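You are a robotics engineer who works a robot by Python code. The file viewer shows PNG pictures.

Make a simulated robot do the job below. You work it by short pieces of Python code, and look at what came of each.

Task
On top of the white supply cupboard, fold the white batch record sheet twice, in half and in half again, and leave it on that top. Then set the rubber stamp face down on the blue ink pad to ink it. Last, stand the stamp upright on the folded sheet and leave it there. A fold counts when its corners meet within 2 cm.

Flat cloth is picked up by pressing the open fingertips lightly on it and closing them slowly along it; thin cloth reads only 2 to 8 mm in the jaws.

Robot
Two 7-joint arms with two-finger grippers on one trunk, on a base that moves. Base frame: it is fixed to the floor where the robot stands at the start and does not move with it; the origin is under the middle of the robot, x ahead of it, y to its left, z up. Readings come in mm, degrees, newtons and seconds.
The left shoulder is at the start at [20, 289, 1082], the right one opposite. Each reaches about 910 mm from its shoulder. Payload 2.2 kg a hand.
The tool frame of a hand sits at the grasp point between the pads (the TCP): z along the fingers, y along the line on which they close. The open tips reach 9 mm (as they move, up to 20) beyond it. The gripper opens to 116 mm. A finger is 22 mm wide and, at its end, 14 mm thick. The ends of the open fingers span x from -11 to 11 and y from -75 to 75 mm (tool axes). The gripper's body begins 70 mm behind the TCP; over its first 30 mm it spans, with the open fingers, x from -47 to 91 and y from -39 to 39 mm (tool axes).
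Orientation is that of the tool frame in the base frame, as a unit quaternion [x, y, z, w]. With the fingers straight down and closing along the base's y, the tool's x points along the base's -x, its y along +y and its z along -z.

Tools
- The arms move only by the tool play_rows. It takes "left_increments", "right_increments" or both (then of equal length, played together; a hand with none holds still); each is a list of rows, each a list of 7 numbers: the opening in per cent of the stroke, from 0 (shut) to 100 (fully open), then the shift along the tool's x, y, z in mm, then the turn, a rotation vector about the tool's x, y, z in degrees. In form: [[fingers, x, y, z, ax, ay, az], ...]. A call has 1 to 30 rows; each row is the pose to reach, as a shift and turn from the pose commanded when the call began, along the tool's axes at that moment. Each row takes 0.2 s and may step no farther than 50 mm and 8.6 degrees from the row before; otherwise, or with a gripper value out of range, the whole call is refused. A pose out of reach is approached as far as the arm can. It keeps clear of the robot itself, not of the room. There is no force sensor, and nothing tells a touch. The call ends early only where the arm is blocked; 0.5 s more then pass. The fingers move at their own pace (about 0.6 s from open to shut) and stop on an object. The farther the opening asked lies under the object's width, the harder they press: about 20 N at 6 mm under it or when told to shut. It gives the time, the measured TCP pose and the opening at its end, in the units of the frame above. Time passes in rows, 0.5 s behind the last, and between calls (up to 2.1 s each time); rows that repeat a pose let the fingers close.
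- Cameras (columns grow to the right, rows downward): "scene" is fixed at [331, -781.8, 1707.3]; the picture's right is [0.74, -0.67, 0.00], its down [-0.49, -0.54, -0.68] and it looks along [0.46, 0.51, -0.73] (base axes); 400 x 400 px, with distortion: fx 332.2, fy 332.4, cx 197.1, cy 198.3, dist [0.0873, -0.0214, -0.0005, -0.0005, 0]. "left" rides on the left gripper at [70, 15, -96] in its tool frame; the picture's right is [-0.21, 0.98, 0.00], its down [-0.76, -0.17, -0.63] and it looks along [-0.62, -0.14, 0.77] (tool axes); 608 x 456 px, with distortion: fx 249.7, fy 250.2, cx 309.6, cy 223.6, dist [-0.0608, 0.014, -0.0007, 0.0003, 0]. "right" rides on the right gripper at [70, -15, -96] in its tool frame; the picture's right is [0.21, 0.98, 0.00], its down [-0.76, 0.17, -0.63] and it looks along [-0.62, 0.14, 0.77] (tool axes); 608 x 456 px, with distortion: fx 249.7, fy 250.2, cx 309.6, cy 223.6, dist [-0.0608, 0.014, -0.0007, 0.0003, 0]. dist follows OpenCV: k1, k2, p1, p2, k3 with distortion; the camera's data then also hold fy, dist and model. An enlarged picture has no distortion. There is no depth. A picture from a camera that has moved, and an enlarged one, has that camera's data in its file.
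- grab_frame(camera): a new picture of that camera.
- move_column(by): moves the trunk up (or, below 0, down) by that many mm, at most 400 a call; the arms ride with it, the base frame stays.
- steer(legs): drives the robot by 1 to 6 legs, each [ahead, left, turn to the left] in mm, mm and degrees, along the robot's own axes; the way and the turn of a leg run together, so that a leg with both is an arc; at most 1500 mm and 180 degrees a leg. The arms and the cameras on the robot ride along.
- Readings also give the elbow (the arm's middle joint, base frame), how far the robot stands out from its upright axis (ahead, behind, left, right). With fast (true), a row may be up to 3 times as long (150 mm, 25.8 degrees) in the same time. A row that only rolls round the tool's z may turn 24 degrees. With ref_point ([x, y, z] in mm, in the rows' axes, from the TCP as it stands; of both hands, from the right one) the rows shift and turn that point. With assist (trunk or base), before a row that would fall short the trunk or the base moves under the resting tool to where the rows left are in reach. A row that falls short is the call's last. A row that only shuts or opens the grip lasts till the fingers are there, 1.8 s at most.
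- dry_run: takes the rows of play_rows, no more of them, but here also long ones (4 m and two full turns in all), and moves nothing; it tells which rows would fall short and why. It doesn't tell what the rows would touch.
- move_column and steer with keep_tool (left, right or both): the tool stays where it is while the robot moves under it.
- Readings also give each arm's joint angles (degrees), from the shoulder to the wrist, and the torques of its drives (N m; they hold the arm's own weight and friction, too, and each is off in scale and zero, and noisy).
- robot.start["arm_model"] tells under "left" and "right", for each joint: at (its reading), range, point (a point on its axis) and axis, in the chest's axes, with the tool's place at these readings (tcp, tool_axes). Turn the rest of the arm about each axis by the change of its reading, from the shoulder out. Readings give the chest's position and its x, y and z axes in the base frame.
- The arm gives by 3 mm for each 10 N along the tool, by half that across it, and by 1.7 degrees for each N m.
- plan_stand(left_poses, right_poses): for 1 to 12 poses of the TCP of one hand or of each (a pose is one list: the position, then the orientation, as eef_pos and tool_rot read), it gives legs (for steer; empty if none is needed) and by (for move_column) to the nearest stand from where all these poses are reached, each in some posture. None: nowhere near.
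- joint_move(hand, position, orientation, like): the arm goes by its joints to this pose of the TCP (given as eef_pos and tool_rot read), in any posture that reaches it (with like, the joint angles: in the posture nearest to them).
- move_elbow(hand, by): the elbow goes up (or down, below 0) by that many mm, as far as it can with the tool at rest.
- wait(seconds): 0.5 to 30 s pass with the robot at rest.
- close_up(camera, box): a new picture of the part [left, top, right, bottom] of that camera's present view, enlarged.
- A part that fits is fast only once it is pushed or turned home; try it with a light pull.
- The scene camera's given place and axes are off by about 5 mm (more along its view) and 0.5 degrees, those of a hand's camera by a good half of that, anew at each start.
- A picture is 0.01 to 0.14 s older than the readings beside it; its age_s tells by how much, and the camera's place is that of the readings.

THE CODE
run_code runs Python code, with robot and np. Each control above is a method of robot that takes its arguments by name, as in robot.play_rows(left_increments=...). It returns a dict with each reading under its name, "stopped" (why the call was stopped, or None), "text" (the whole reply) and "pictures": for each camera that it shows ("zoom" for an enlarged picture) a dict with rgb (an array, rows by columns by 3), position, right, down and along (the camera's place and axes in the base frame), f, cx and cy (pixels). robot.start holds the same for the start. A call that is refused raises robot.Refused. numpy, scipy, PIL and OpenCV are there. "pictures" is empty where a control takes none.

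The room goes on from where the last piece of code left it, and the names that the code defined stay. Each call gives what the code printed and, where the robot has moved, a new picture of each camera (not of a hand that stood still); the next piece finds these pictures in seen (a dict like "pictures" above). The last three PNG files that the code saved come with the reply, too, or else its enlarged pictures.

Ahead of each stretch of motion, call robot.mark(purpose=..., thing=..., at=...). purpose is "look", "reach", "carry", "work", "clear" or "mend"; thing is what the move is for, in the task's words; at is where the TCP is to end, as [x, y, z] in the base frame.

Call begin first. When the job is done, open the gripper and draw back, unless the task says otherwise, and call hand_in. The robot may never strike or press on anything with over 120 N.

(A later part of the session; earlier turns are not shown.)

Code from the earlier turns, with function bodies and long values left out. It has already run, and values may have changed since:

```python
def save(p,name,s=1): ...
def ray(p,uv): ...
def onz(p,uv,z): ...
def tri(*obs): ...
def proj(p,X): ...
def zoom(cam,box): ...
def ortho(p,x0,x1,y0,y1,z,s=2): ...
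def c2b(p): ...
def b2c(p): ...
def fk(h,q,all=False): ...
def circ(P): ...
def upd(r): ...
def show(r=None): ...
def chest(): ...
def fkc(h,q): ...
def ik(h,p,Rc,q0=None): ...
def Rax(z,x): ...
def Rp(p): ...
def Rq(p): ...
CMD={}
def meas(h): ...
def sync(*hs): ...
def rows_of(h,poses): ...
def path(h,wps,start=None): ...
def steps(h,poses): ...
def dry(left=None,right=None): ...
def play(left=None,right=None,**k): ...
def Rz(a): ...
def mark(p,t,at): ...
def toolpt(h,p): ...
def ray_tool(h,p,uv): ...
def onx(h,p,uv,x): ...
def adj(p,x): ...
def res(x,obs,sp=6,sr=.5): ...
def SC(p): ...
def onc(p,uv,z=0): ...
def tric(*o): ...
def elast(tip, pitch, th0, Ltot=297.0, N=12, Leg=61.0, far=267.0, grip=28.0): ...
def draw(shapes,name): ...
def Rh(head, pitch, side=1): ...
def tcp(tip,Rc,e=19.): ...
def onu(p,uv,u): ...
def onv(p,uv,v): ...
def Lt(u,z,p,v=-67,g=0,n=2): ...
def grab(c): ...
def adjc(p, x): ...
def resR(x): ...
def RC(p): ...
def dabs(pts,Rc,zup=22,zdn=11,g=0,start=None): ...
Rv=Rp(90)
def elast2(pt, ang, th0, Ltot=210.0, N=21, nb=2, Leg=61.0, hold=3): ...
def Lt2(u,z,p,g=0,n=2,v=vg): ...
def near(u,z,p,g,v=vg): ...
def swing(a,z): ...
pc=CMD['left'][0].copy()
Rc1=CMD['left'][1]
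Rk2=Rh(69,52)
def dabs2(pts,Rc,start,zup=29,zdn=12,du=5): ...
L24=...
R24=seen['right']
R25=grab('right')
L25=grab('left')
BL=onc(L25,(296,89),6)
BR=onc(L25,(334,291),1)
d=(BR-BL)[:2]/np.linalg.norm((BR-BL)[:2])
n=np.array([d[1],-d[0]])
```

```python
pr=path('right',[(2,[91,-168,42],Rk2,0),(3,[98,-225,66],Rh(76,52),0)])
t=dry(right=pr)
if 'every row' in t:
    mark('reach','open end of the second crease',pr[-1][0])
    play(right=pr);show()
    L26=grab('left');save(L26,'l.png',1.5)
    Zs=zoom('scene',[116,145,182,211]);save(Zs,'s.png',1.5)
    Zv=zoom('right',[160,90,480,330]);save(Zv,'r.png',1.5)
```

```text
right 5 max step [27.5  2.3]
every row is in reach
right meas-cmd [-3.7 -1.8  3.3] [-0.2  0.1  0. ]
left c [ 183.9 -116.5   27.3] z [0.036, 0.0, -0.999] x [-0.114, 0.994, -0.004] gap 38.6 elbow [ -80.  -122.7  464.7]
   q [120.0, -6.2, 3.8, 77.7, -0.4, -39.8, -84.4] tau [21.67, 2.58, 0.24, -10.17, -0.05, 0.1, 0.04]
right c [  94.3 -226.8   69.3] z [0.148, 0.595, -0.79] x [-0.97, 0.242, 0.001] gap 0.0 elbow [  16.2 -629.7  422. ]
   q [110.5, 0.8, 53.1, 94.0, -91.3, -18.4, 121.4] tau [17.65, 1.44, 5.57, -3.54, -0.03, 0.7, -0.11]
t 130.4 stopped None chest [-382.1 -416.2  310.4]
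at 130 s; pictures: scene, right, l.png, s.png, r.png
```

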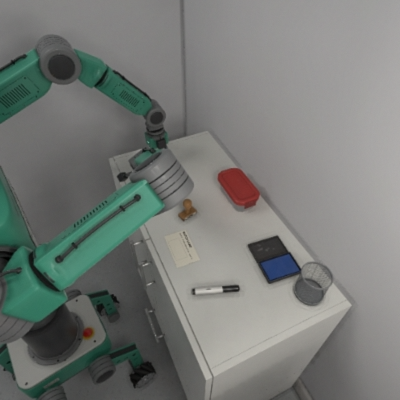

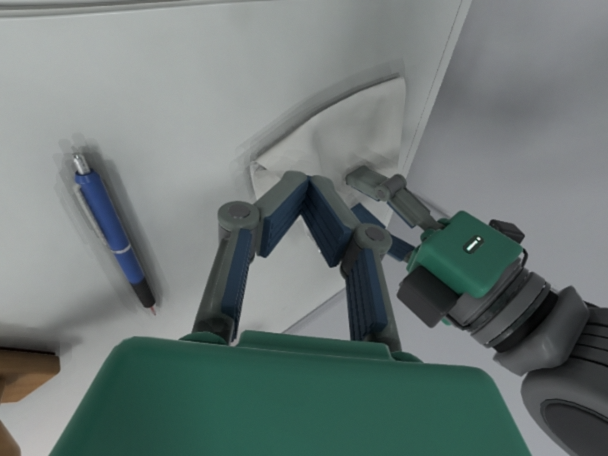

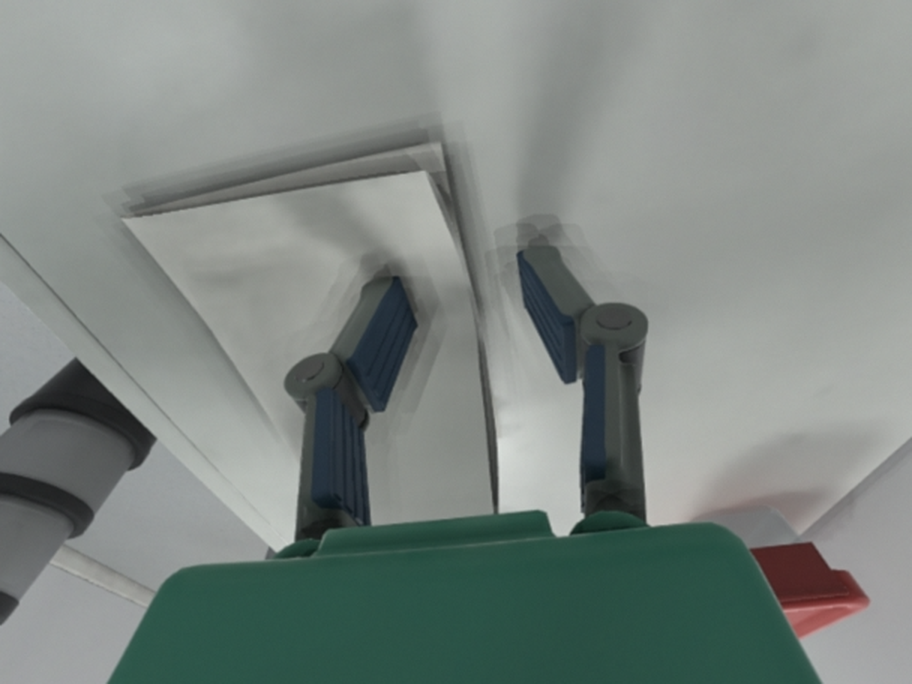

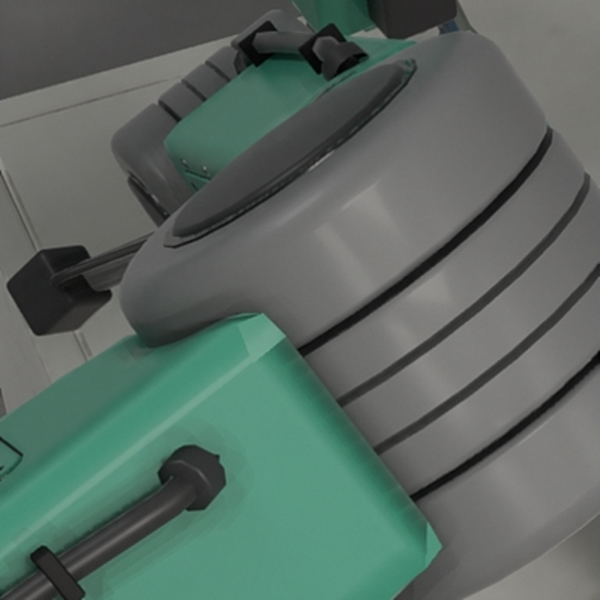

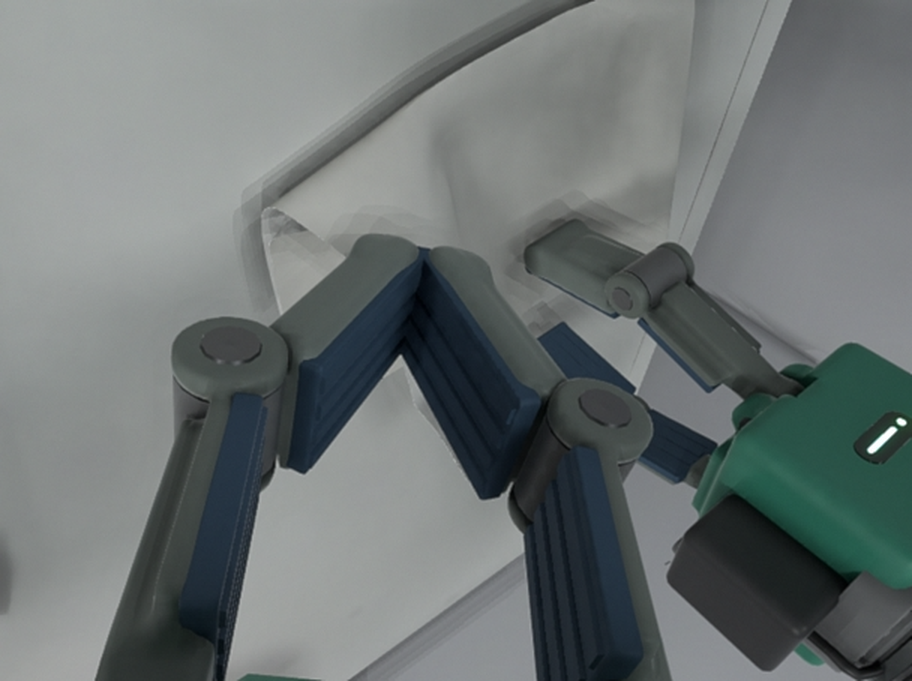

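```python
R26=seen['right']
Zv=zoom('right',[230,130,330,205])
print('left end',tric((L26,(81,146)),(RC(R26),(402,77))))
print('top-left',tric((L26,(283,114)),(RC(R26),(397,181))),'bottom-left',onc(L26,(294,95),5))
Es=np.array([(81,146),(100,168),(120,195),(140,222),(160,252),(180,282),(196,312)],float)
dense=np.vstack([np.linspace(a,b,20) for a,b in zip(Es,Es[1:])])
for e in [(380,83),(360,90),(340,100),(320,112),(300,125),(280,140),(262,154),(254,162)]:
    best=min(((tric((RC(R26),e),(L26,d))) for d in dense),key=lambda r:r[1][0]);print(e,best,onc(RC(R26),e,3))
```

```text
left end (array([ 78.7, -79.3,   6.8]), [0.6, 0.6])
top-left (array([178.7, -71.5,  28.1]), [0.4, 0.4]) bottom-left [183.  -70.5   5. ]
(380, 83) (array([  79.8, -105.4,    5.5]), [0.1, 0.1]) [  81.  -102.2    3. ]
(360, 90) (array([  81.1, -126.8,    5.2]), [0.1, 0.1]) [  82.3 -124.5    3. ]
(340, 100) (array([  83.2, -148.7,    7.5]), [0.1, 0.1]) [  85.6 -144.5    3. ]
(320, 112) (array([  85.7, -169.1,   10.5]), [0.2, 0.2]) [  90.1 -163.2    3. ]
(300, 125) (array([  87.9, -188.9,   14.8]), [0.1, 0.1]) [  95.1 -180.9    3. ]
(280, 140) (array([  90. , -206.4,   18.9]), [1.2, 1.2]) [ 101.3 -197.9    3. ]
(262, 154) (array([  91. , -215.6,   16.7]), [7.1, 7.1]) [ 107.  -212.9    3. ]
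(254, 162) (array([  91.8, -219.9,   16.3]), [10.3, 10.3]) [ 110.8 -219.7    3. ]
at 130 s; pictures: 205_zoom.png
```

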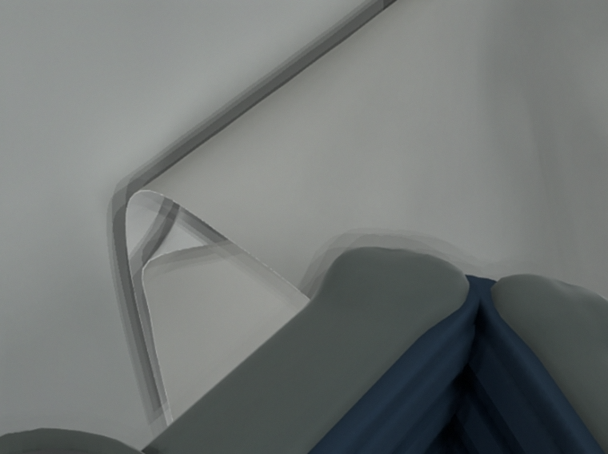

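```python
Rk3=Rh(82,52)
pr=[([101,-205,60],Rh(79,52),0),([102,-192,46],Rk3,0),([101,-191,28],Rk3,0),([101,-191,16],Rk3,0),([101,-191,11],Rk3,0),([101,-191,11],Rk3,0),
    ([101,-193,32],Rk3,0),([104,-215,34],Rk3,0),([104,-217,18],Rk3,0),([104,-217,11],Rk3,0),([104,-217,11],Rk3,0)]
t=dry(right=pr)
if 'every row' in t:
    mark('work','crease of the second fold',pr[-1][0])
    play(right=pr);show()
    L27=grab('left');save(L27,'l.png',1.5)
```

```text
right 11 max step [22.3  3. ]
every row is in reach
right meas-cmd [-2.7 -1.   6.8] [ 0.6 -0.3  0.1]
left c [ 183.3 -116.6   27.9] z [0.037, 0.002, -0.999] x [-0.114, 0.994, -0.002] gap 38.6 elbow [ -78.4 -123.2  463.6]
   q [120.4, -6.1, 3.8, 77.7, -0.4, -40.2, -84.4] tau [21.38, 1.98, -0.42, -10.37, -0.02, 0.07, -0.02]
right c [ 101.3 -218.    17.8] z [0.089, 0.618, -0.781] x [-0.99, 0.138, -0.004] gap 0.0 elbow [  29.5 -628.5  359.3]
   q [101.3, 0.9, 54.7, 86.8, -82.8, -18.1, 100.9] tau [13.5, -0.51, 1.89, -1.76, 0.02, -0.51, -0.06]
t 132.7 stopped None chest [-381.6 -418.1  307.4]
at 133 s; pictures: scene, right, l.png
```

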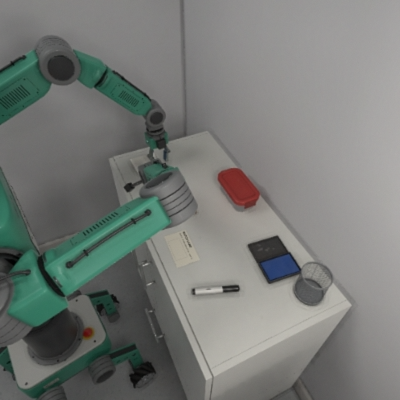

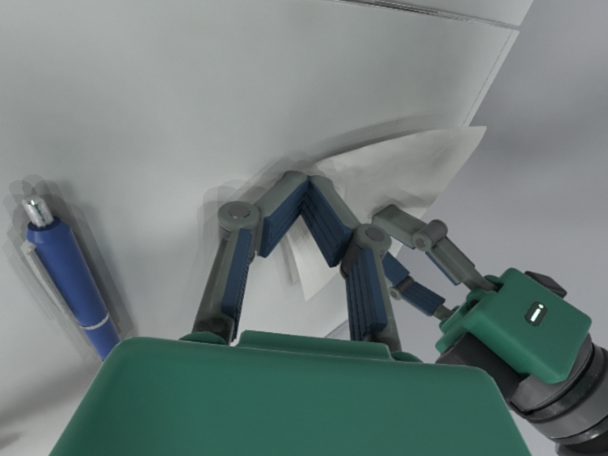

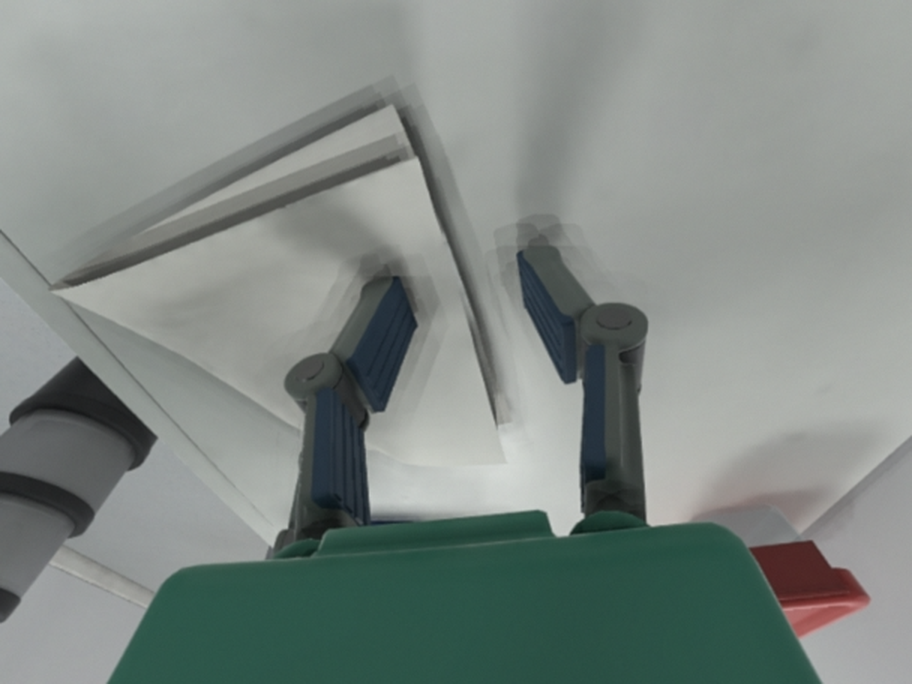

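```python
R27=seen['right']
print('left end',tric((L27,(33,193)),(RC(R27),(486,127))),'top-right',tric((L27,(338,309)),(RC(R27),(306,302))),'bottom-right',onc(L27,(338,282),2),'top-left',onv(L27,(278,105),-70),'bottom-left',onc(L27,(262,70),8))
pl=path('left',[(2,[180,-114,62],Rc1,30),(3,[120,-96,85],Rz(6)@Rv,0),(2,[92,-92,76],Rz(6)@Rv,0)])
t=dry(pl)
if 'every row' in t:
    mark('reach','closed end of the second crease',pl[-1][0])
    play(pl);show()
    R28=grab('right');save(R28,'r.png',1.5)
```

```text
left end (array([ 76.6, -84.7,  39.8]), [0.5, 0.5]) top-right (array([ 194.4, -208. ,   25.4]), [1.5, 1.5]) bottom-right [ 196.5 -205.4    2. ] top-left [175.2 -70.   20.4] bottom-left [169.8 -58.9   8. ]
left 7 max step [27.1  0.7]
every row is in reach
left meas-cmd [-2.8  0.3  4.1] [-0.1 -0.2  0. ]
left c [ 89.2 -91.7  80.1] z [0.003, -0.002, -1.0] x [-0.105, 0.994, -0.003] gap 0.3 elbow [-133.9 -102.2  544.7]
   q [135.5, -1.7, 4.0, 100.4, -2.5, -34.8, -86.3] tau [18.78, 1.72, 0.2, -9.43, -0.1, 0.05, -0.01]
right c [ 101.3 -218.    17.8] z [0.089, 0.618, -0.781] x [-0.99, 0.138, -0.004] gap 0.0 elbow [  30.3 -630.8  361.4]
   q [101.2, 1.0, 54.8, 86.7, -82.6, -18.2, 100.6] tau [13.81, -0.43, 1.84, -1.7, 0.03, -0.54, -0.06]
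t 134.8 stopped None chest [-382.  -417.9  307.2]
at 135 s; pictures: scene, left, r.png
```

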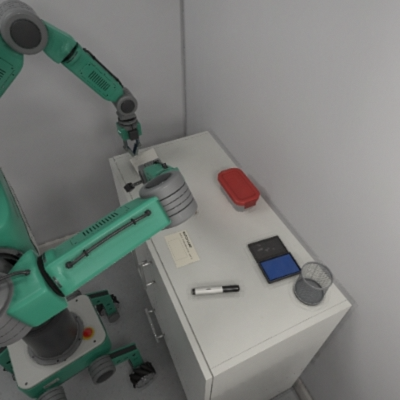

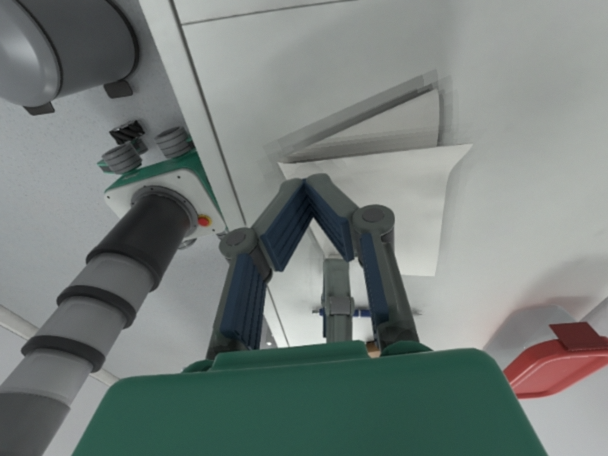

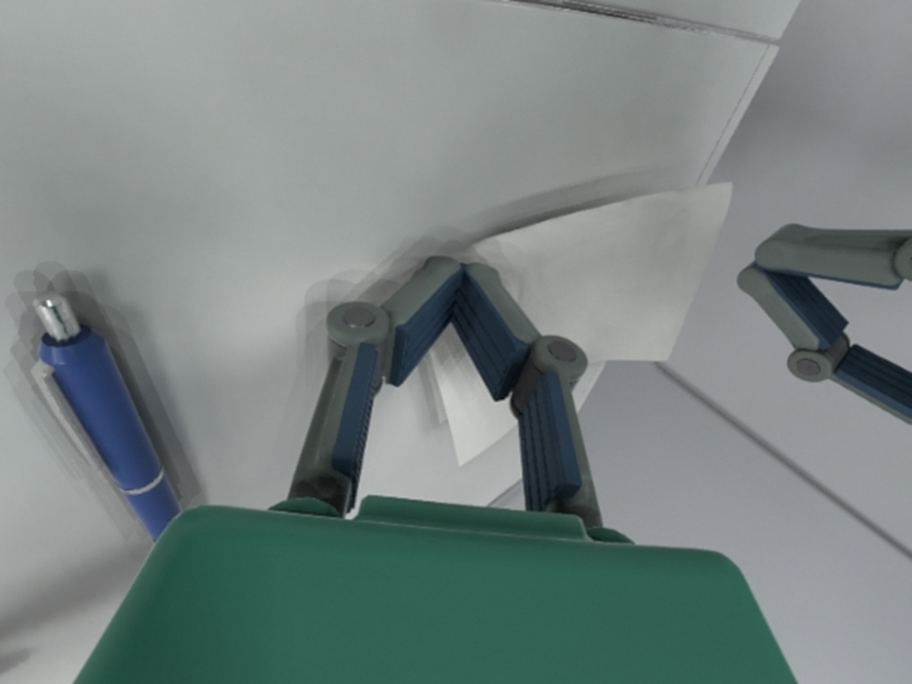

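```python
L28=seen['left'];Zs=zoom('scene',[122,135,172,185]);Zt=zoom('left',[260,60,500,300])
print('left end',tric((L28,(278,162)),(RC(R28),(487,122))),'top-left',tric((L28,(472,145)),(RC(R28),(445,240))),'top-right',tric((L28,(435,276)),(RC(R28),(306,310))),'bottom-left',onc(L28,(438,89),8))
```

```text
left end (array([ 73.5, -83.7,  38.1]), [0.9, 0.9]) top-left (array([174.7, -76.7,  56.4]), [1.0, 1.0]) top-right (array([ 193.4, -212.8,   31.6]), [0.7, 0.7]) bottom-left [173.1 -59.8   8. ]
at 135 s; pictures: 214_zoom.png, 215_zoom.png
```

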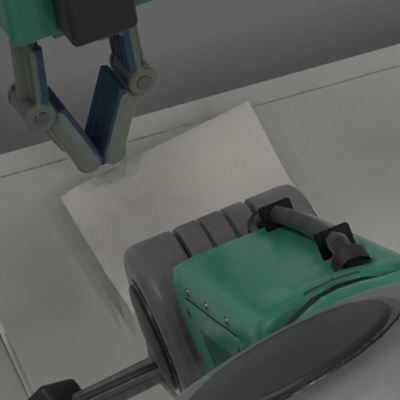

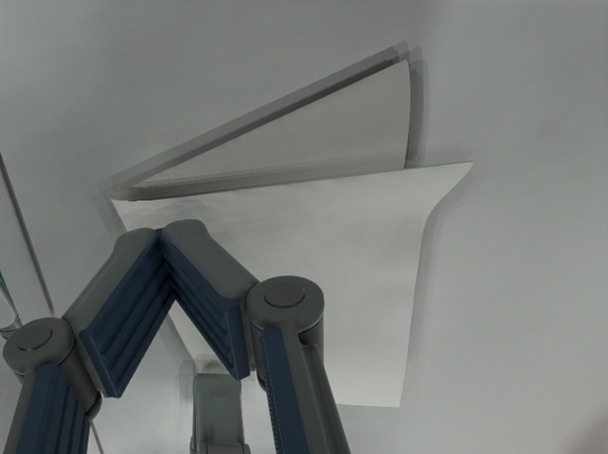

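```python
Rl=Rz(8)@Rv
pl=[([89,-95,60],Rl,0),([88,-94,46],Rl,0),([86.5,-90,33],Rl,0),([86,-88,21],Rl,0),([86,-87,12],Rl,0),([86,-87,12],Rl,0)]
mark('work','crease of the second fold',pl[-1][0])
play(pl);show()
R29=grab('right');save(R29,'r.png',1.5);Zs=zoom('scene',[122,135,172,185]);save(Zs,'s.png',1.5)
```

```text
left meas-cmd [0.2 0.1 6.2] [-0.3 -0.2  0.1]
left c [ 86.2 -86.9  18.2] z [0.004, -0.005, -1.0] x [-0.14, 0.99, -0.005] gap 0.3 elbow [-103.4  -98.7  510.5]
   q [127.7, -2.2, 2.7, 99.6, -1.2, -27.7, -86.0] tau [16.59, 2.41, -0.8, -6.28, -0.28, 0.21, -0.07]
right c [ 101.2 -218.    17.8] z [0.09, 0.618, -0.781] x [-0.99, 0.14, -0.004] gap 0.0 elbow [  32.  -631.3  358.1]
   q [100.1, 1.3, 55.5, 86.4, -84.2, -18.8, 101.1] tau [13.29, -0.85, 2.15, -1.42, 0.13, -0.5, -0.1]
t 136.0 stopped None chest [-383.5 -416.9  312.1]
at 136 s; pictures: scene, left, r.png, s.png
```

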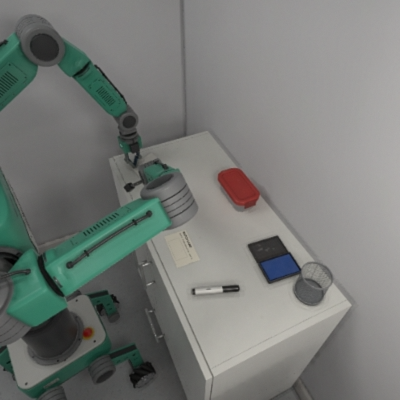

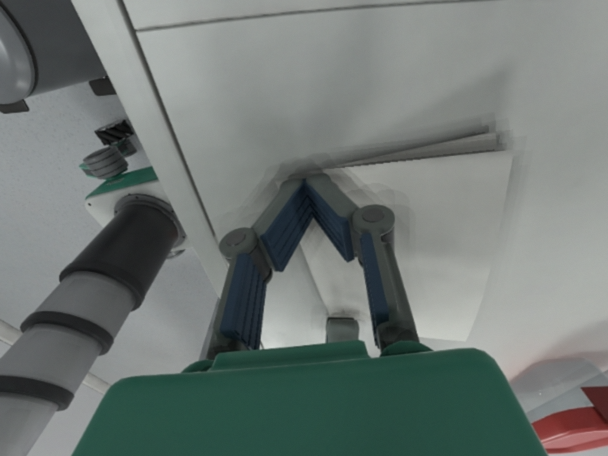

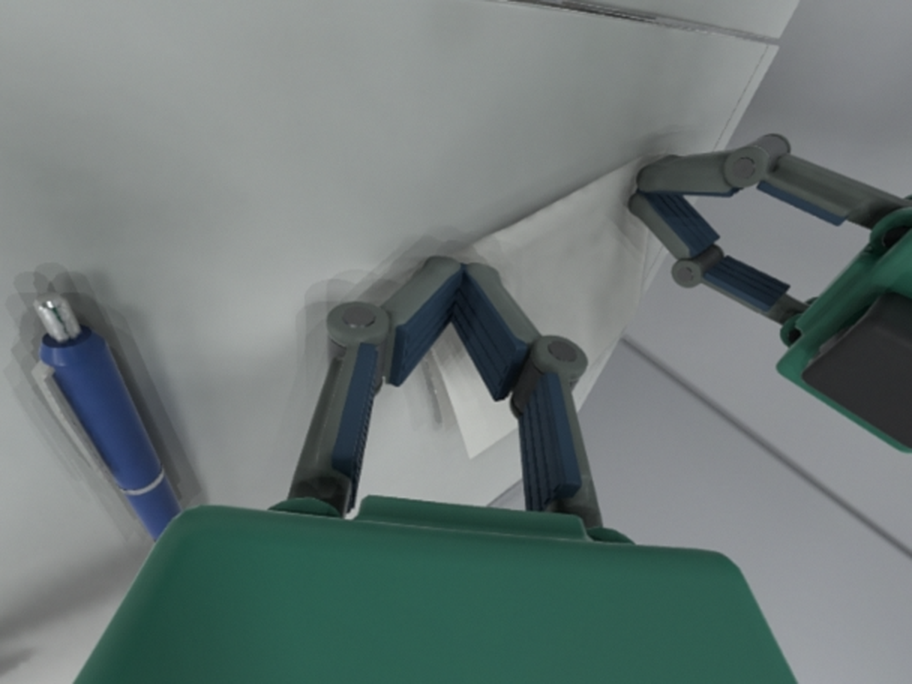

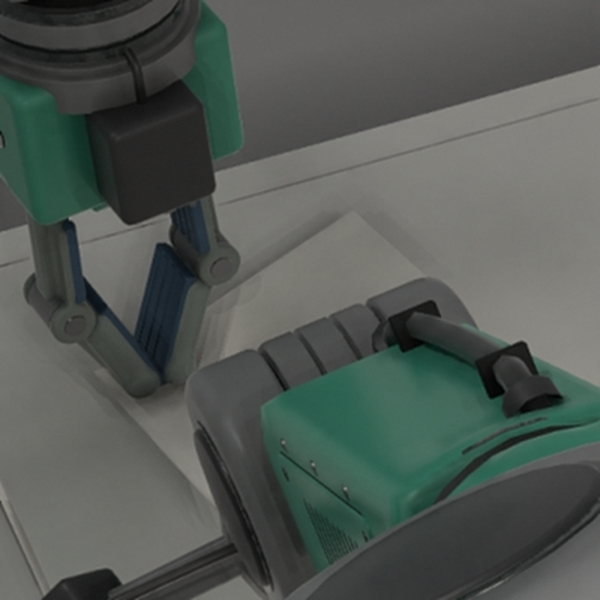

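```python
L29=seen['left']
print('top-left',tric((L29,(512,151)),(SC(Zs),(235,141))),'bottom-left',[onc(L29,(496,132),z) for z in (2,6)])
print('top-right',tric((L29,(466,341)),(RC(R29),(313,306))),'bottom-right',onc(RC(R29),(293,283),2))
Zv=zoom('right',[260,220,380,320])
```

```text
top-left (array([168.1, -61.7,  21.1]), [0.0, 0.0]) bottom-left [array([172.6, -61.2,   2. ]), array([169.6, -59.6,   6. ])]
top-right (array([ 193.1, -206.8,   31.5]), [1.3, 1.3]) bottom-right [ 207.  -202.7    2. ]
at 136 s; pictures: 220_zoom.png
```

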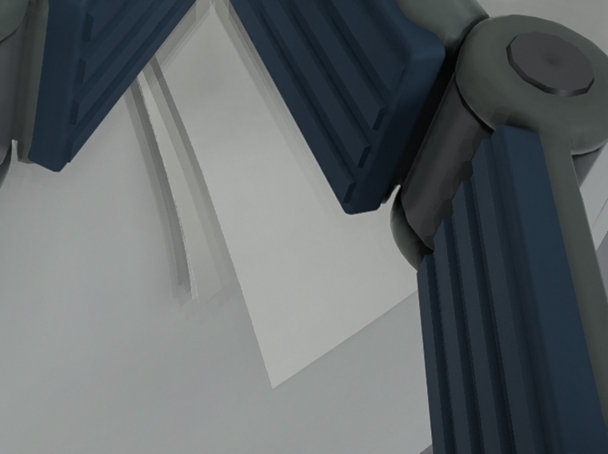

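```python
cr=[onc(RC(R29),u,2) for u in [(316,162),(345,147),(380,128),(420,107)]];print(cr,onc(L29,(305,265),2))
def dabsL(pts,Rc,start,zup=27,zdn=8):
    out=[];prev=np.array(start,float)
    for p in pts:
        p=np.array(p,float)
        out+=[([*(prev+0.05*(p-prev)),zup-2],Rc,0),([*(prev+0.95*(p-prev)),zup],Rc,0),([*p,15],Rc,0),([*p,zdn],Rc,0),([*p,zdn],Rc,0)]
        prev=p
    return out
pl=dabsL([(89,-108),(92,-129),(95,-150)],Rl,(86,-87))
t=dry(pl)
```

```text
[array([  93.7, -195.7,    2. ]), array([  89.6, -175. ,    2. ]), array([  83.2, -146.8,    2. ]), array([  75. , -108.3,    2. ])] [  78.  -143.4    2. ]
left 15 max step [19.2  0. ]
every row is in reach
at 136 s; pictures: scene
```

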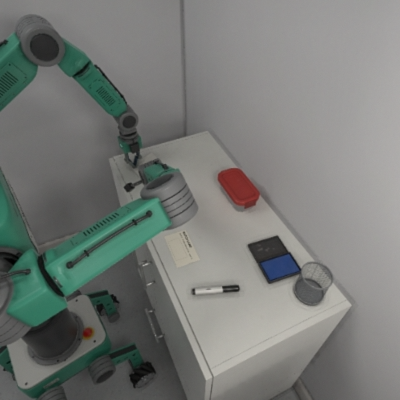

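```python
Rl=Rz(10)@Rv
pl=dabsL([(86,-107),(89.5,-128),(93,-149)],Rl,(86,-87))
mark('work','crease of the second fold',pl[-1][0])
play(pl);show()
R30=grab('right');save(R30,'r.png',1.5);Zs=zoom('scene',[122,135,172,185]);save(Zs,'s.png',1.5)
```

```text
left meas-cmd [-1.7 -1.4  9. ] [-0.  -0.3  0. ]
left c [  91.3 -150.4   17. ] z [0.004, -0.0, -1.0] x [-0.174, 0.985, -0.001] gap 0.3 elbow [-101.8 -150.1  505.4]
   q [128.0, -9.7, 5.6, 98.5, 3.3, -28.6, -80.3] tau [11.94, 1.5, -0.34, -4.92, 0.04, 0.63, 0.09]
right c [ 101.2 -218.1   17.8] z [0.09, 0.618, -0.781] x [-0.99, 0.14, -0.004] gap 0.0 elbow [  29.6 -629.6  357.8]
   q [100.2, 1.3, 55.7, 86.3, -83.9, -19.0, 100.8] tau [13.53, -0.93, 2.51, -1.05, 0.21, -0.41, -0.09]
t 139.1 stopped None chest [-385.1 -418.6  308. ]
at 139 s; pictures: scene, left, r.png, s.png
```

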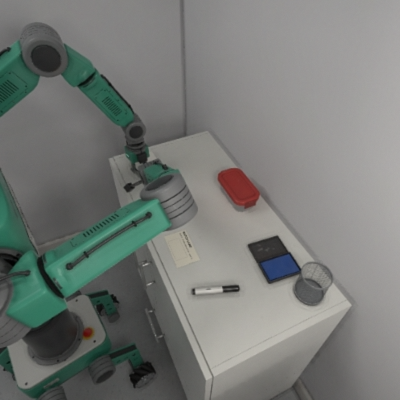

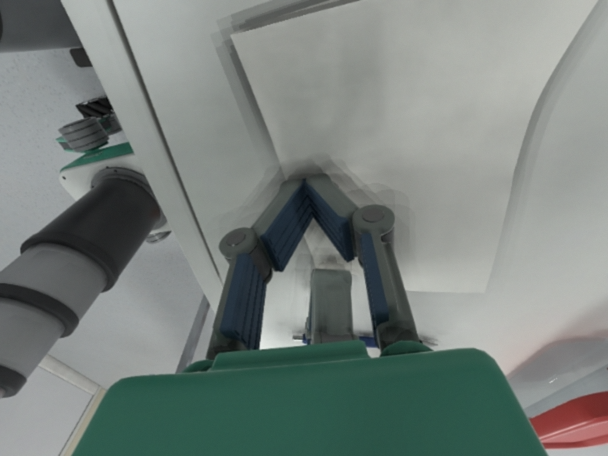

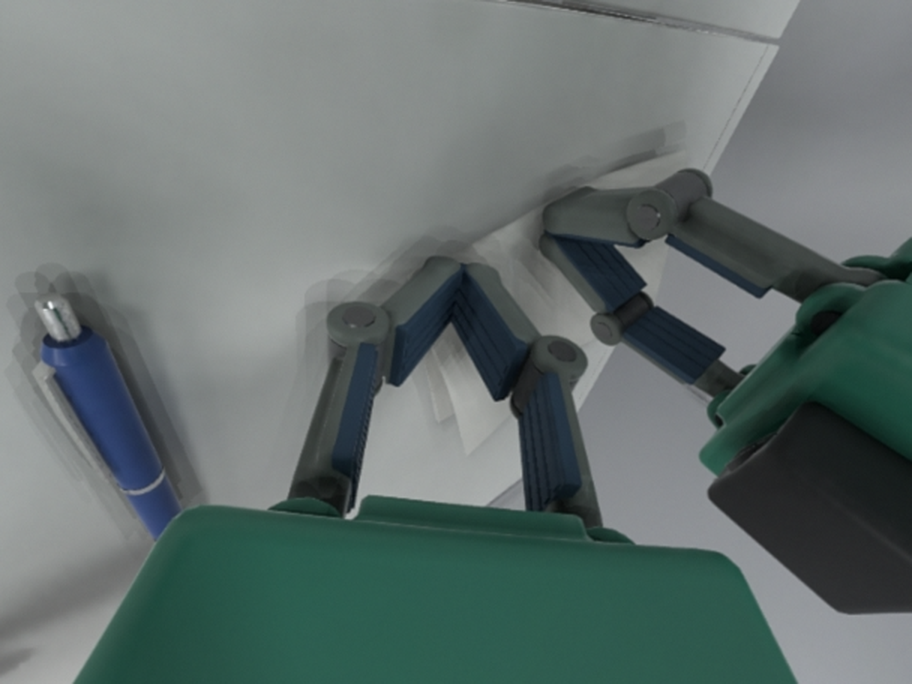

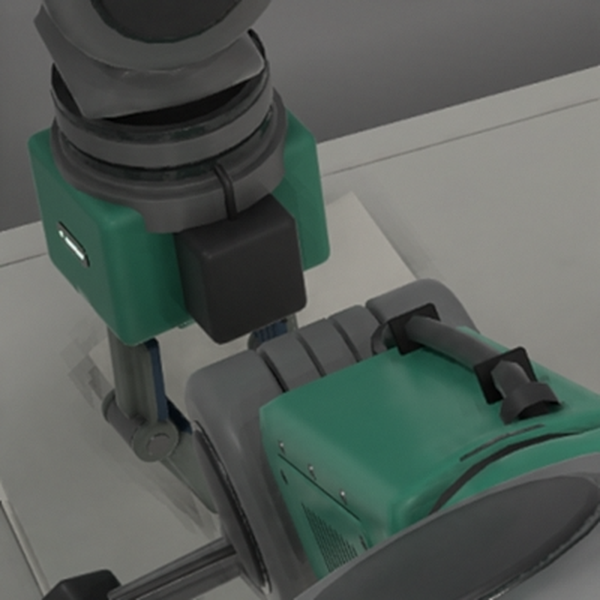

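```python
pl=[(*CMD['left'],0)]*2+dabsL([(97,-170),(101,-191),(104,-211)],Rl,(93,-149))
pl+=path('left',[(2,[104,-208,45],Rl,0),(2,[108,-195,85],Rl,0)],start=pl[-1])
pr=path('right',[(2,[103,-232,42],Rk3,0),(3,[135,-320,112],Rh(84,56),0)])
pr+=[pr[-1]]*(len(pl)-len(pr))
t=dry(pl,pr)
if 'every row' in t:
    mark('work','crease of the second fold',[104,-211,8])
    play(pl,pr);show()
    Zs=zoom('scene',[122,135,182,195]);save(Zs,'s.png',1.5)
```

```text
left 21 max step [22.1  0. ]
right 21 max step [49.9  1.5]
every row is in reach
left meas-cmd [-1.8  1.   0.6] [-0.1  0.1  0. ]
right meas-cmd [-1.4  0.2  0.6] [ 0.   0.1 -0. ]
left c [ 106.2 -194.    85.6] z [-0.001, -0.002, -1.0] x [-0.174, 0.985, -0.001] gap 0.3 elbow [-128.4 -168.   543.9]
   q [135.4, -11.5, 10.8, 96.3, 0.9, -37.7, -73.3] tau [18.97, 4.34, -0.07, -9.31, 0.01, 0.05, -0.04]
right c [ 133.6 -319.8  112.6] z [0.057, 0.556, -0.829] x [-0.995, 0.105, 0.002] gap 0.0 elbow [  25.9 -743.4  402.4]
   q [106.9, 18.9, 64.2, 95.8, -70.5, -35.3, 81.9] tau [18.68, -0.46, 6.41, -2.6, 0.1, 0.86, -0.08]
t 144.5 stopped None chest [-382.1 -417.   310.7]
at 144 s; pictures: scene, right, left, s.png
```

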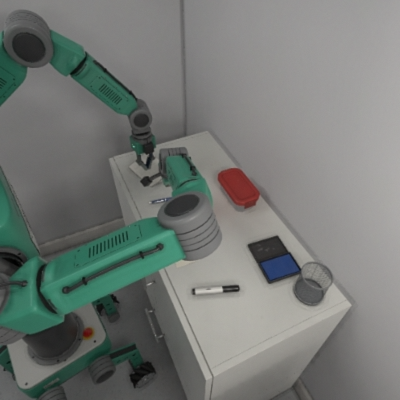

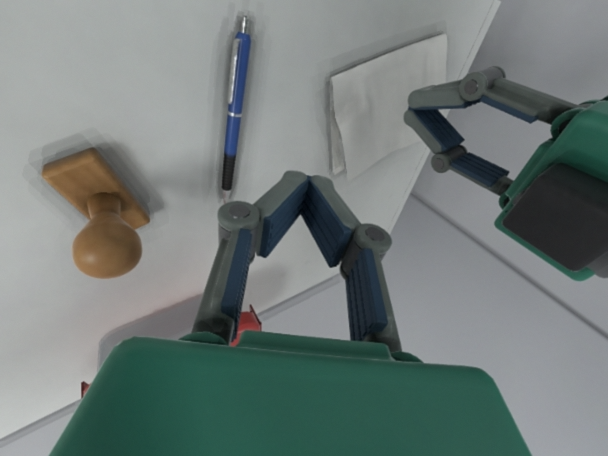

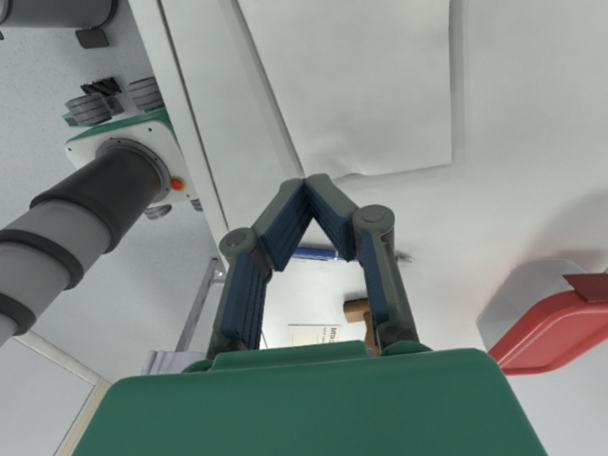

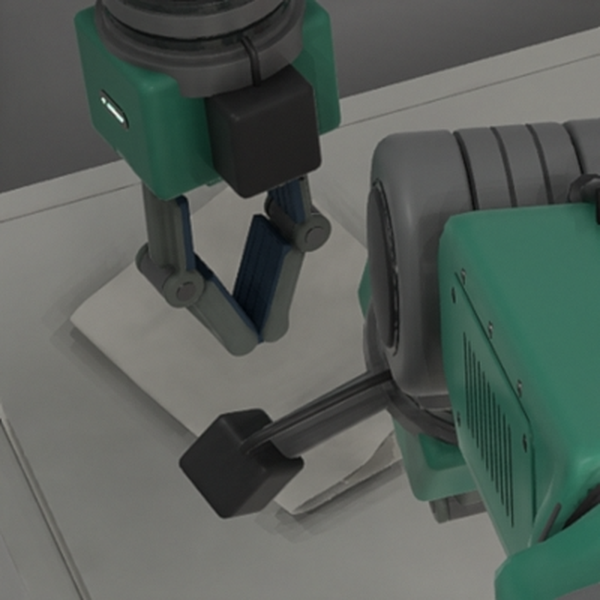

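```python
L31=seen['left'];R31=seen['right']
Zv=zoom('right',[305,110,405,190]);Zv2=zoom('right',[300,20,470,190])
print('top-right',tric((L31,(451,163)),(RC(R31),(347,182))),'bottom-right',onc(RC(R31),(334,175),2))
print('fold right end',tric((L31,(304,178)),(RC(R31),(331,78)),(SC(Zs),(196,343))))
print('fold left end',tric((RC(R31),(446,34)),(SC(Zs),(46,213))))
```

```text
top-right (array([ 201.7, -202.7,   30.1]), [1.6, 1.6]) bottom-right [ 212.9 -196.4    2. ]
fold right end (array([ 104.4, -225.5,    3.9]), [4.8, 3.6, 1.2])
fold left end (array([ 64.8, -84.8,   3.2]), [1.5, 1.5])
at 144 s; pictures: 231_zoom.png, 232_zoom.png
```

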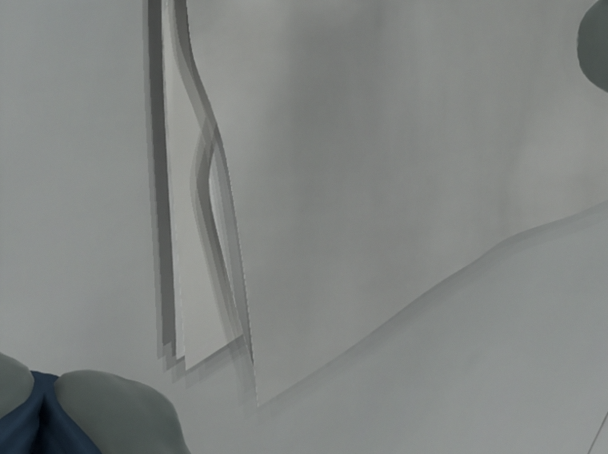

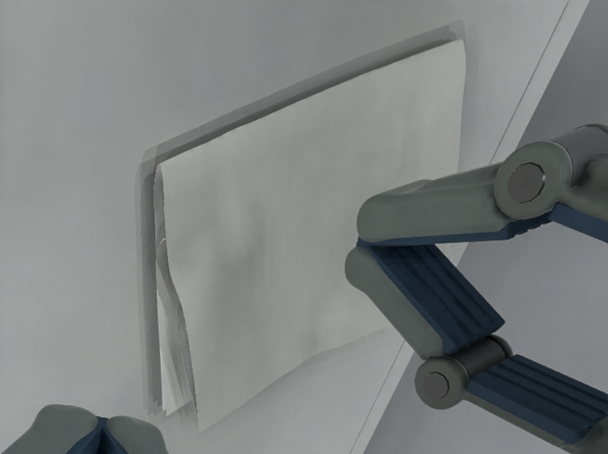

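```python
Zs2=zoom('scene',[145,168,171,194]);Zv=zoom('right',[312,68,382,138]);Zt=zoom('left',[290,120,470,220])
# top layer's open edge: right camera against left camera
Es=np.array([(304,178),(335,178),(352,173),(370,175),(400,171),(425,167),(451,163)],float)
dense=np.vstack([np.linspace(a,b,20) for a,b in zip(Es,Es[1:])])
for e in [(332,85),(333,100),(335,118),(339,130),(342,145),(345,163),(347,182)]:
    best=min(((tric((RC(R31),e),(L31,d))) for d in dense),key=lambda r:r[1][0]);print(e,best)
```

```text
(332, 85) (array([ 113.1, -224.4,    4.8]), [0.3, 0.3])
(333, 100) (array([ 125.1, -222.9,    7.9]), [0.0, 0.0])
(335, 118) (array([ 140.7, -218.6,   10.1]), [0.0, 0.0])
(339, 130) (array([ 149.6, -216.7,   16.7]), [0.2, 0.2])
(342, 145) (array([ 164. , -212.4,   20.8]), [0.2, 0.2])
(345, 163) (array([ 182.2, -207.2,   25.5]), [0.1, 0.1])
(347, 182) (array([ 201.7, -202.7,   30.1]), [1.6, 1.6])
at 144 s; pictures: 233_zoom.png, 234_zoom.png, 235_zoom.png
```

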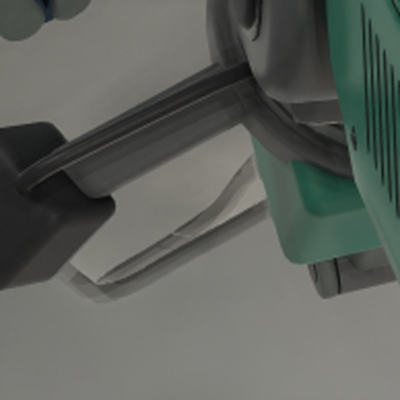

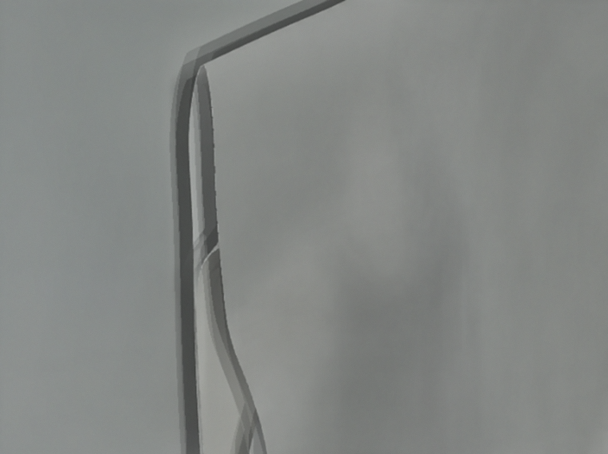

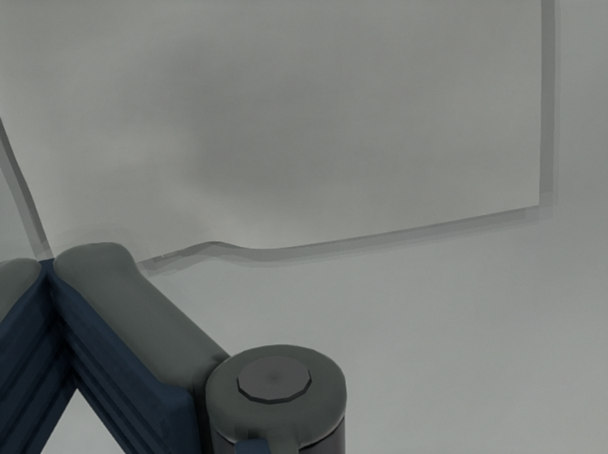

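```python
Rl=Rz(15)@Rv
pl=path('left',[(2,[126,-210,45],Rl,0),(1,[127,-212,22],Rl,0),(1,[127,-212,10],Rl,0),(1,[127,-212,10],Rl,0)])
pl+=dabsL([(149,-206),(171,-200),(192,-194)],Rl,(127,-212),zup=36,zdn=10)
pl+=path('left',[(2,[190,-190,50],Rl,0),(2,[175,-165,85],Rl,0)],start=pl[-1])
t=dry(pl)
if 'every row' in t:
    mark('work','flatten the open side of the folded sheet',[192,-194,10])
    play(pl);show()
    R32=grab('right');Zv=zoom('right',[300,50,420,200]);save(Zv,'r.png',1.3)
```

```text
left 24 max step [25.3  2.5]
every row is in reach
left meas-cmd [-2.9  0.8  1.9] [-0.1 -0.2 -0.1]
left c [ 172.1 -164.2   86.9] z [0.003, -0.002, -1.0] x [-0.257, 0.966, -0.003] gap 0.3 elbow [-101.7 -140.2  503.2]
   q [127.3, -7.8, 9.2, 79.8, -3.4, -46.8, -69.4] tau [21.26, 2.86, 0.66, -10.37, -0.03, 0.04, -0.03]
right c [ 133.7 -319.8  112.6] z [0.057, 0.556, -0.829] x [-0.995, 0.105, 0.002] gap 0.0 elbow [  28.  -740.   401.4]
   q [107.0, 19.0, 64.3, 95.9, -70.4, -35.4, 81.9] tau [18.66, -0.61, 6.43, -2.56, 0.09, 0.76, -0.09]
t 149.7 stopped None chest [-381.2 -417.5  308.5]
at 150 s; pictures: scene, left, r.png
```

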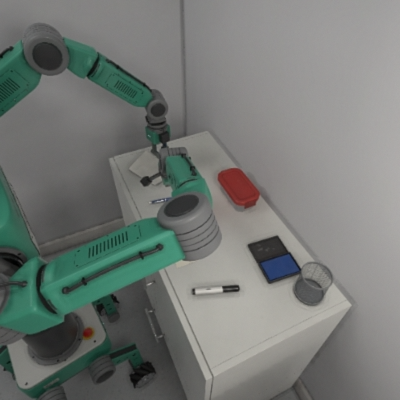

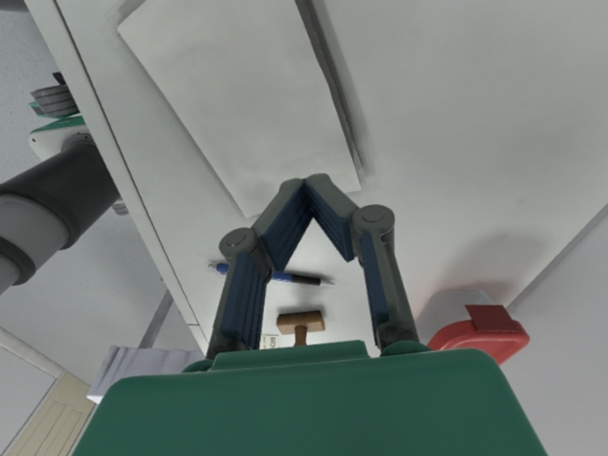

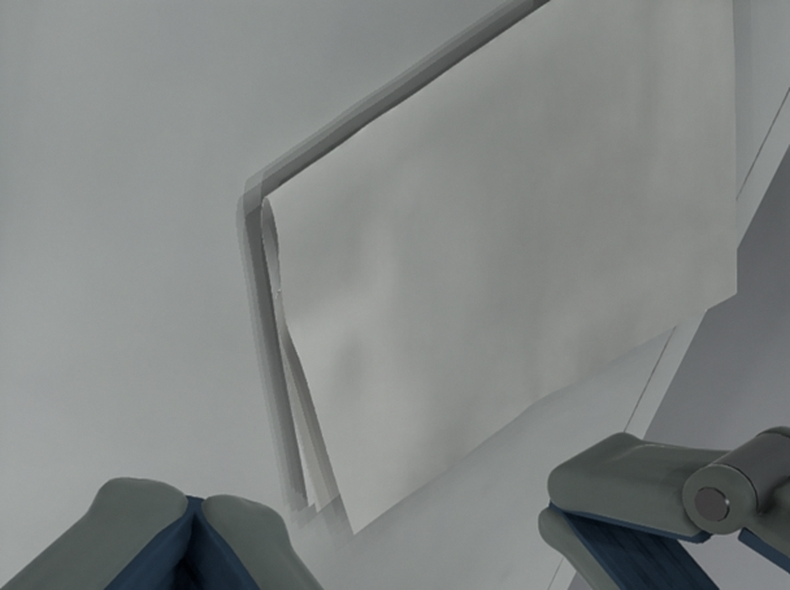

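```python
L32=seen['left'];Zs=zoom('scene',[122,140,177,195]);Zt=zoom('left',[260,0,420,200])
k=1.3
print('top-right',tric((L32,(361,190)),(RC(Zv),(353/k,534/k))),'bottom-right',[onc(RC(Zv),(305/k,512/k),z) for z in (1,5)],[onc(L32,(365,174),z) for z in (1,5)])
print('fold right end',tric((L32,(246,217)),(RC(Zv),(267/k,197/k))))
print('top-left',[onc(RC(Zv),(736/k,293/k),z) for z in (10,20,30)])
```

```text
top-right (array([ 212.6, -188.7,   24.5]), [2.0, 2.0]) bottom-right [array([ 221.9, -187.1,    1. ]), array([ 218.4, -191.1,    5. ])] [array([ 217.7, -186.7,    1. ]), array([ 216.6, -184.6,    5. ])]
fold right end (array([ 120.4, -229.4,    9.2]), [2.1, 2.1])
top-left [array([166.3,  -3.6,  10. ]), array([160.4, -24.3,  20. ]), array([154.5, -45. ,  30. ])]
at 150 s; pictures: 241_zoom.png, 242_zoom.png
```

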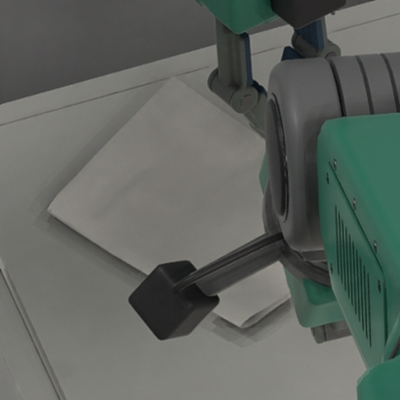

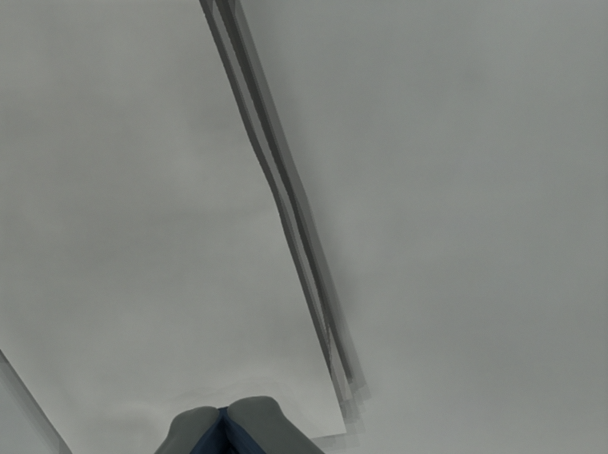

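```python
Zs2=zoom('scene',[135,142,160,167]);Zv2=zoom('right',[380,20,470,140]);Zt2=zoom('left',[100,0,340,120])
print('top-left',tric((RC(Zv),(736/k,293/k)),(SC(Zs),(174,75))))
print('fold left end',tric((L32,(117,28)),(SC(Zs),(48,211))))
```

```text
top-left (array([149.7, -56.8,  36. ]), [1.4, 1.4])
fold left end (array([ 57.8, -96.7,   3.9]), [1.2, 1.2])
at 150 s; pictures: 243_zoom.png, 244_zoom.png, 245_zoom.png
```

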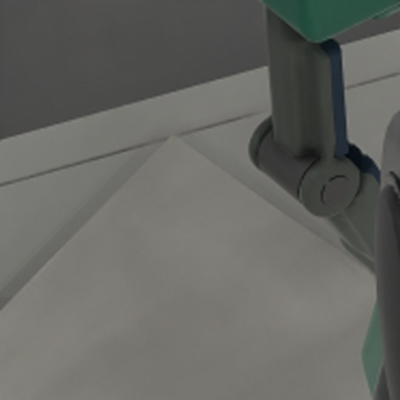

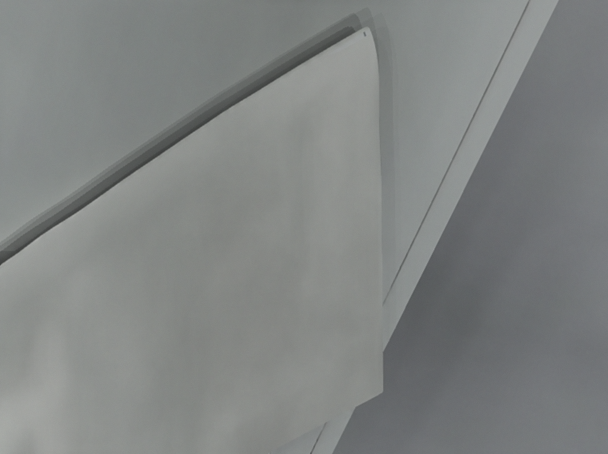

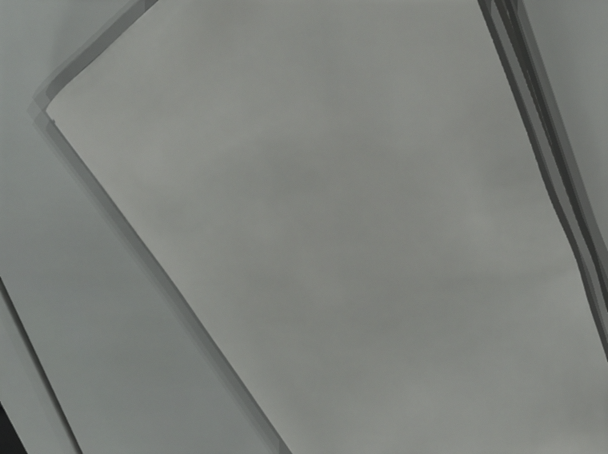

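```python
A=np.array([58,-97.]);B=np.array([120,-229.]);d=(B-A)/np.linalg.norm(B-A);n=np.array([-d[1],d[0]])
Rl=Rz(25)@Rv
pts=[A+s*d+27*n+[1.5,0] for s in (110,85,60,36,12)]
pl=path('left',[(3,[*(pts[0]+[2,1]),42],Rl,0),(1,[*pts[0],18],Rl,0),(1,[*pts[0],9],Rl,0),(1,[*pts[0],9],Rl,0)])
pl+=dabsL(pts[1:],Rl,pts[0],zup=38,zdn=9)
pl+=path('left',[(2,[*(pts[-1]+[0,0]),50],Rl,0),(2,[*(pts[-1]+[15,0]),88],Rl,0)],start=pl[-1])
t=dry(pl)
if 'every row' in t:
    mark('work','flatten the second fold',[*pts[-1],9])
    play(pl);show()
    R33=grab('right');Zv=zoom('right',[300,20,470,200]);save(Zv,'r.png',1.3)
    Zs=zoom('scene',[122,140,177,195]);save(Zs,'s.png',1.5)
```

```text
left 30 max step [27.   3.3]
every row is in reach
left meas-cmd [-2.3 -0.7  3.3] [-0.2 -0.2 -0.1]
left c [101.8 -97.1  91.3] z [0.003, -0.003, -1.0] x [-0.422, 0.907, -0.004] gap 0.3 elbow [-133.4 -107.7  549.4]
   q [135.6, -2.4, 4.2, 98.0, -1.8, -37.2, -67.4] tau [17.91, 1.75, 0.7, -9.13, -0.05, 0.15, 0.04]
right c [ 133.7 -319.4  112.5] z [0.057, 0.556, -0.829] x [-0.995, 0.105, 0.002] gap 0.0 elbow [  28.  -740.   401.4]
   q [106.9, 18.9, 64.3, 95.9, -70.4, -35.4, 81.9] tau [18.76, -0.2, 6.51, -2.47, 0.11, 0.8, -0.06]
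t 156.2 stopped None chest [-381.6 -416.   308.9]
at 156 s; pictures: scene, left, r.png, s.png
```

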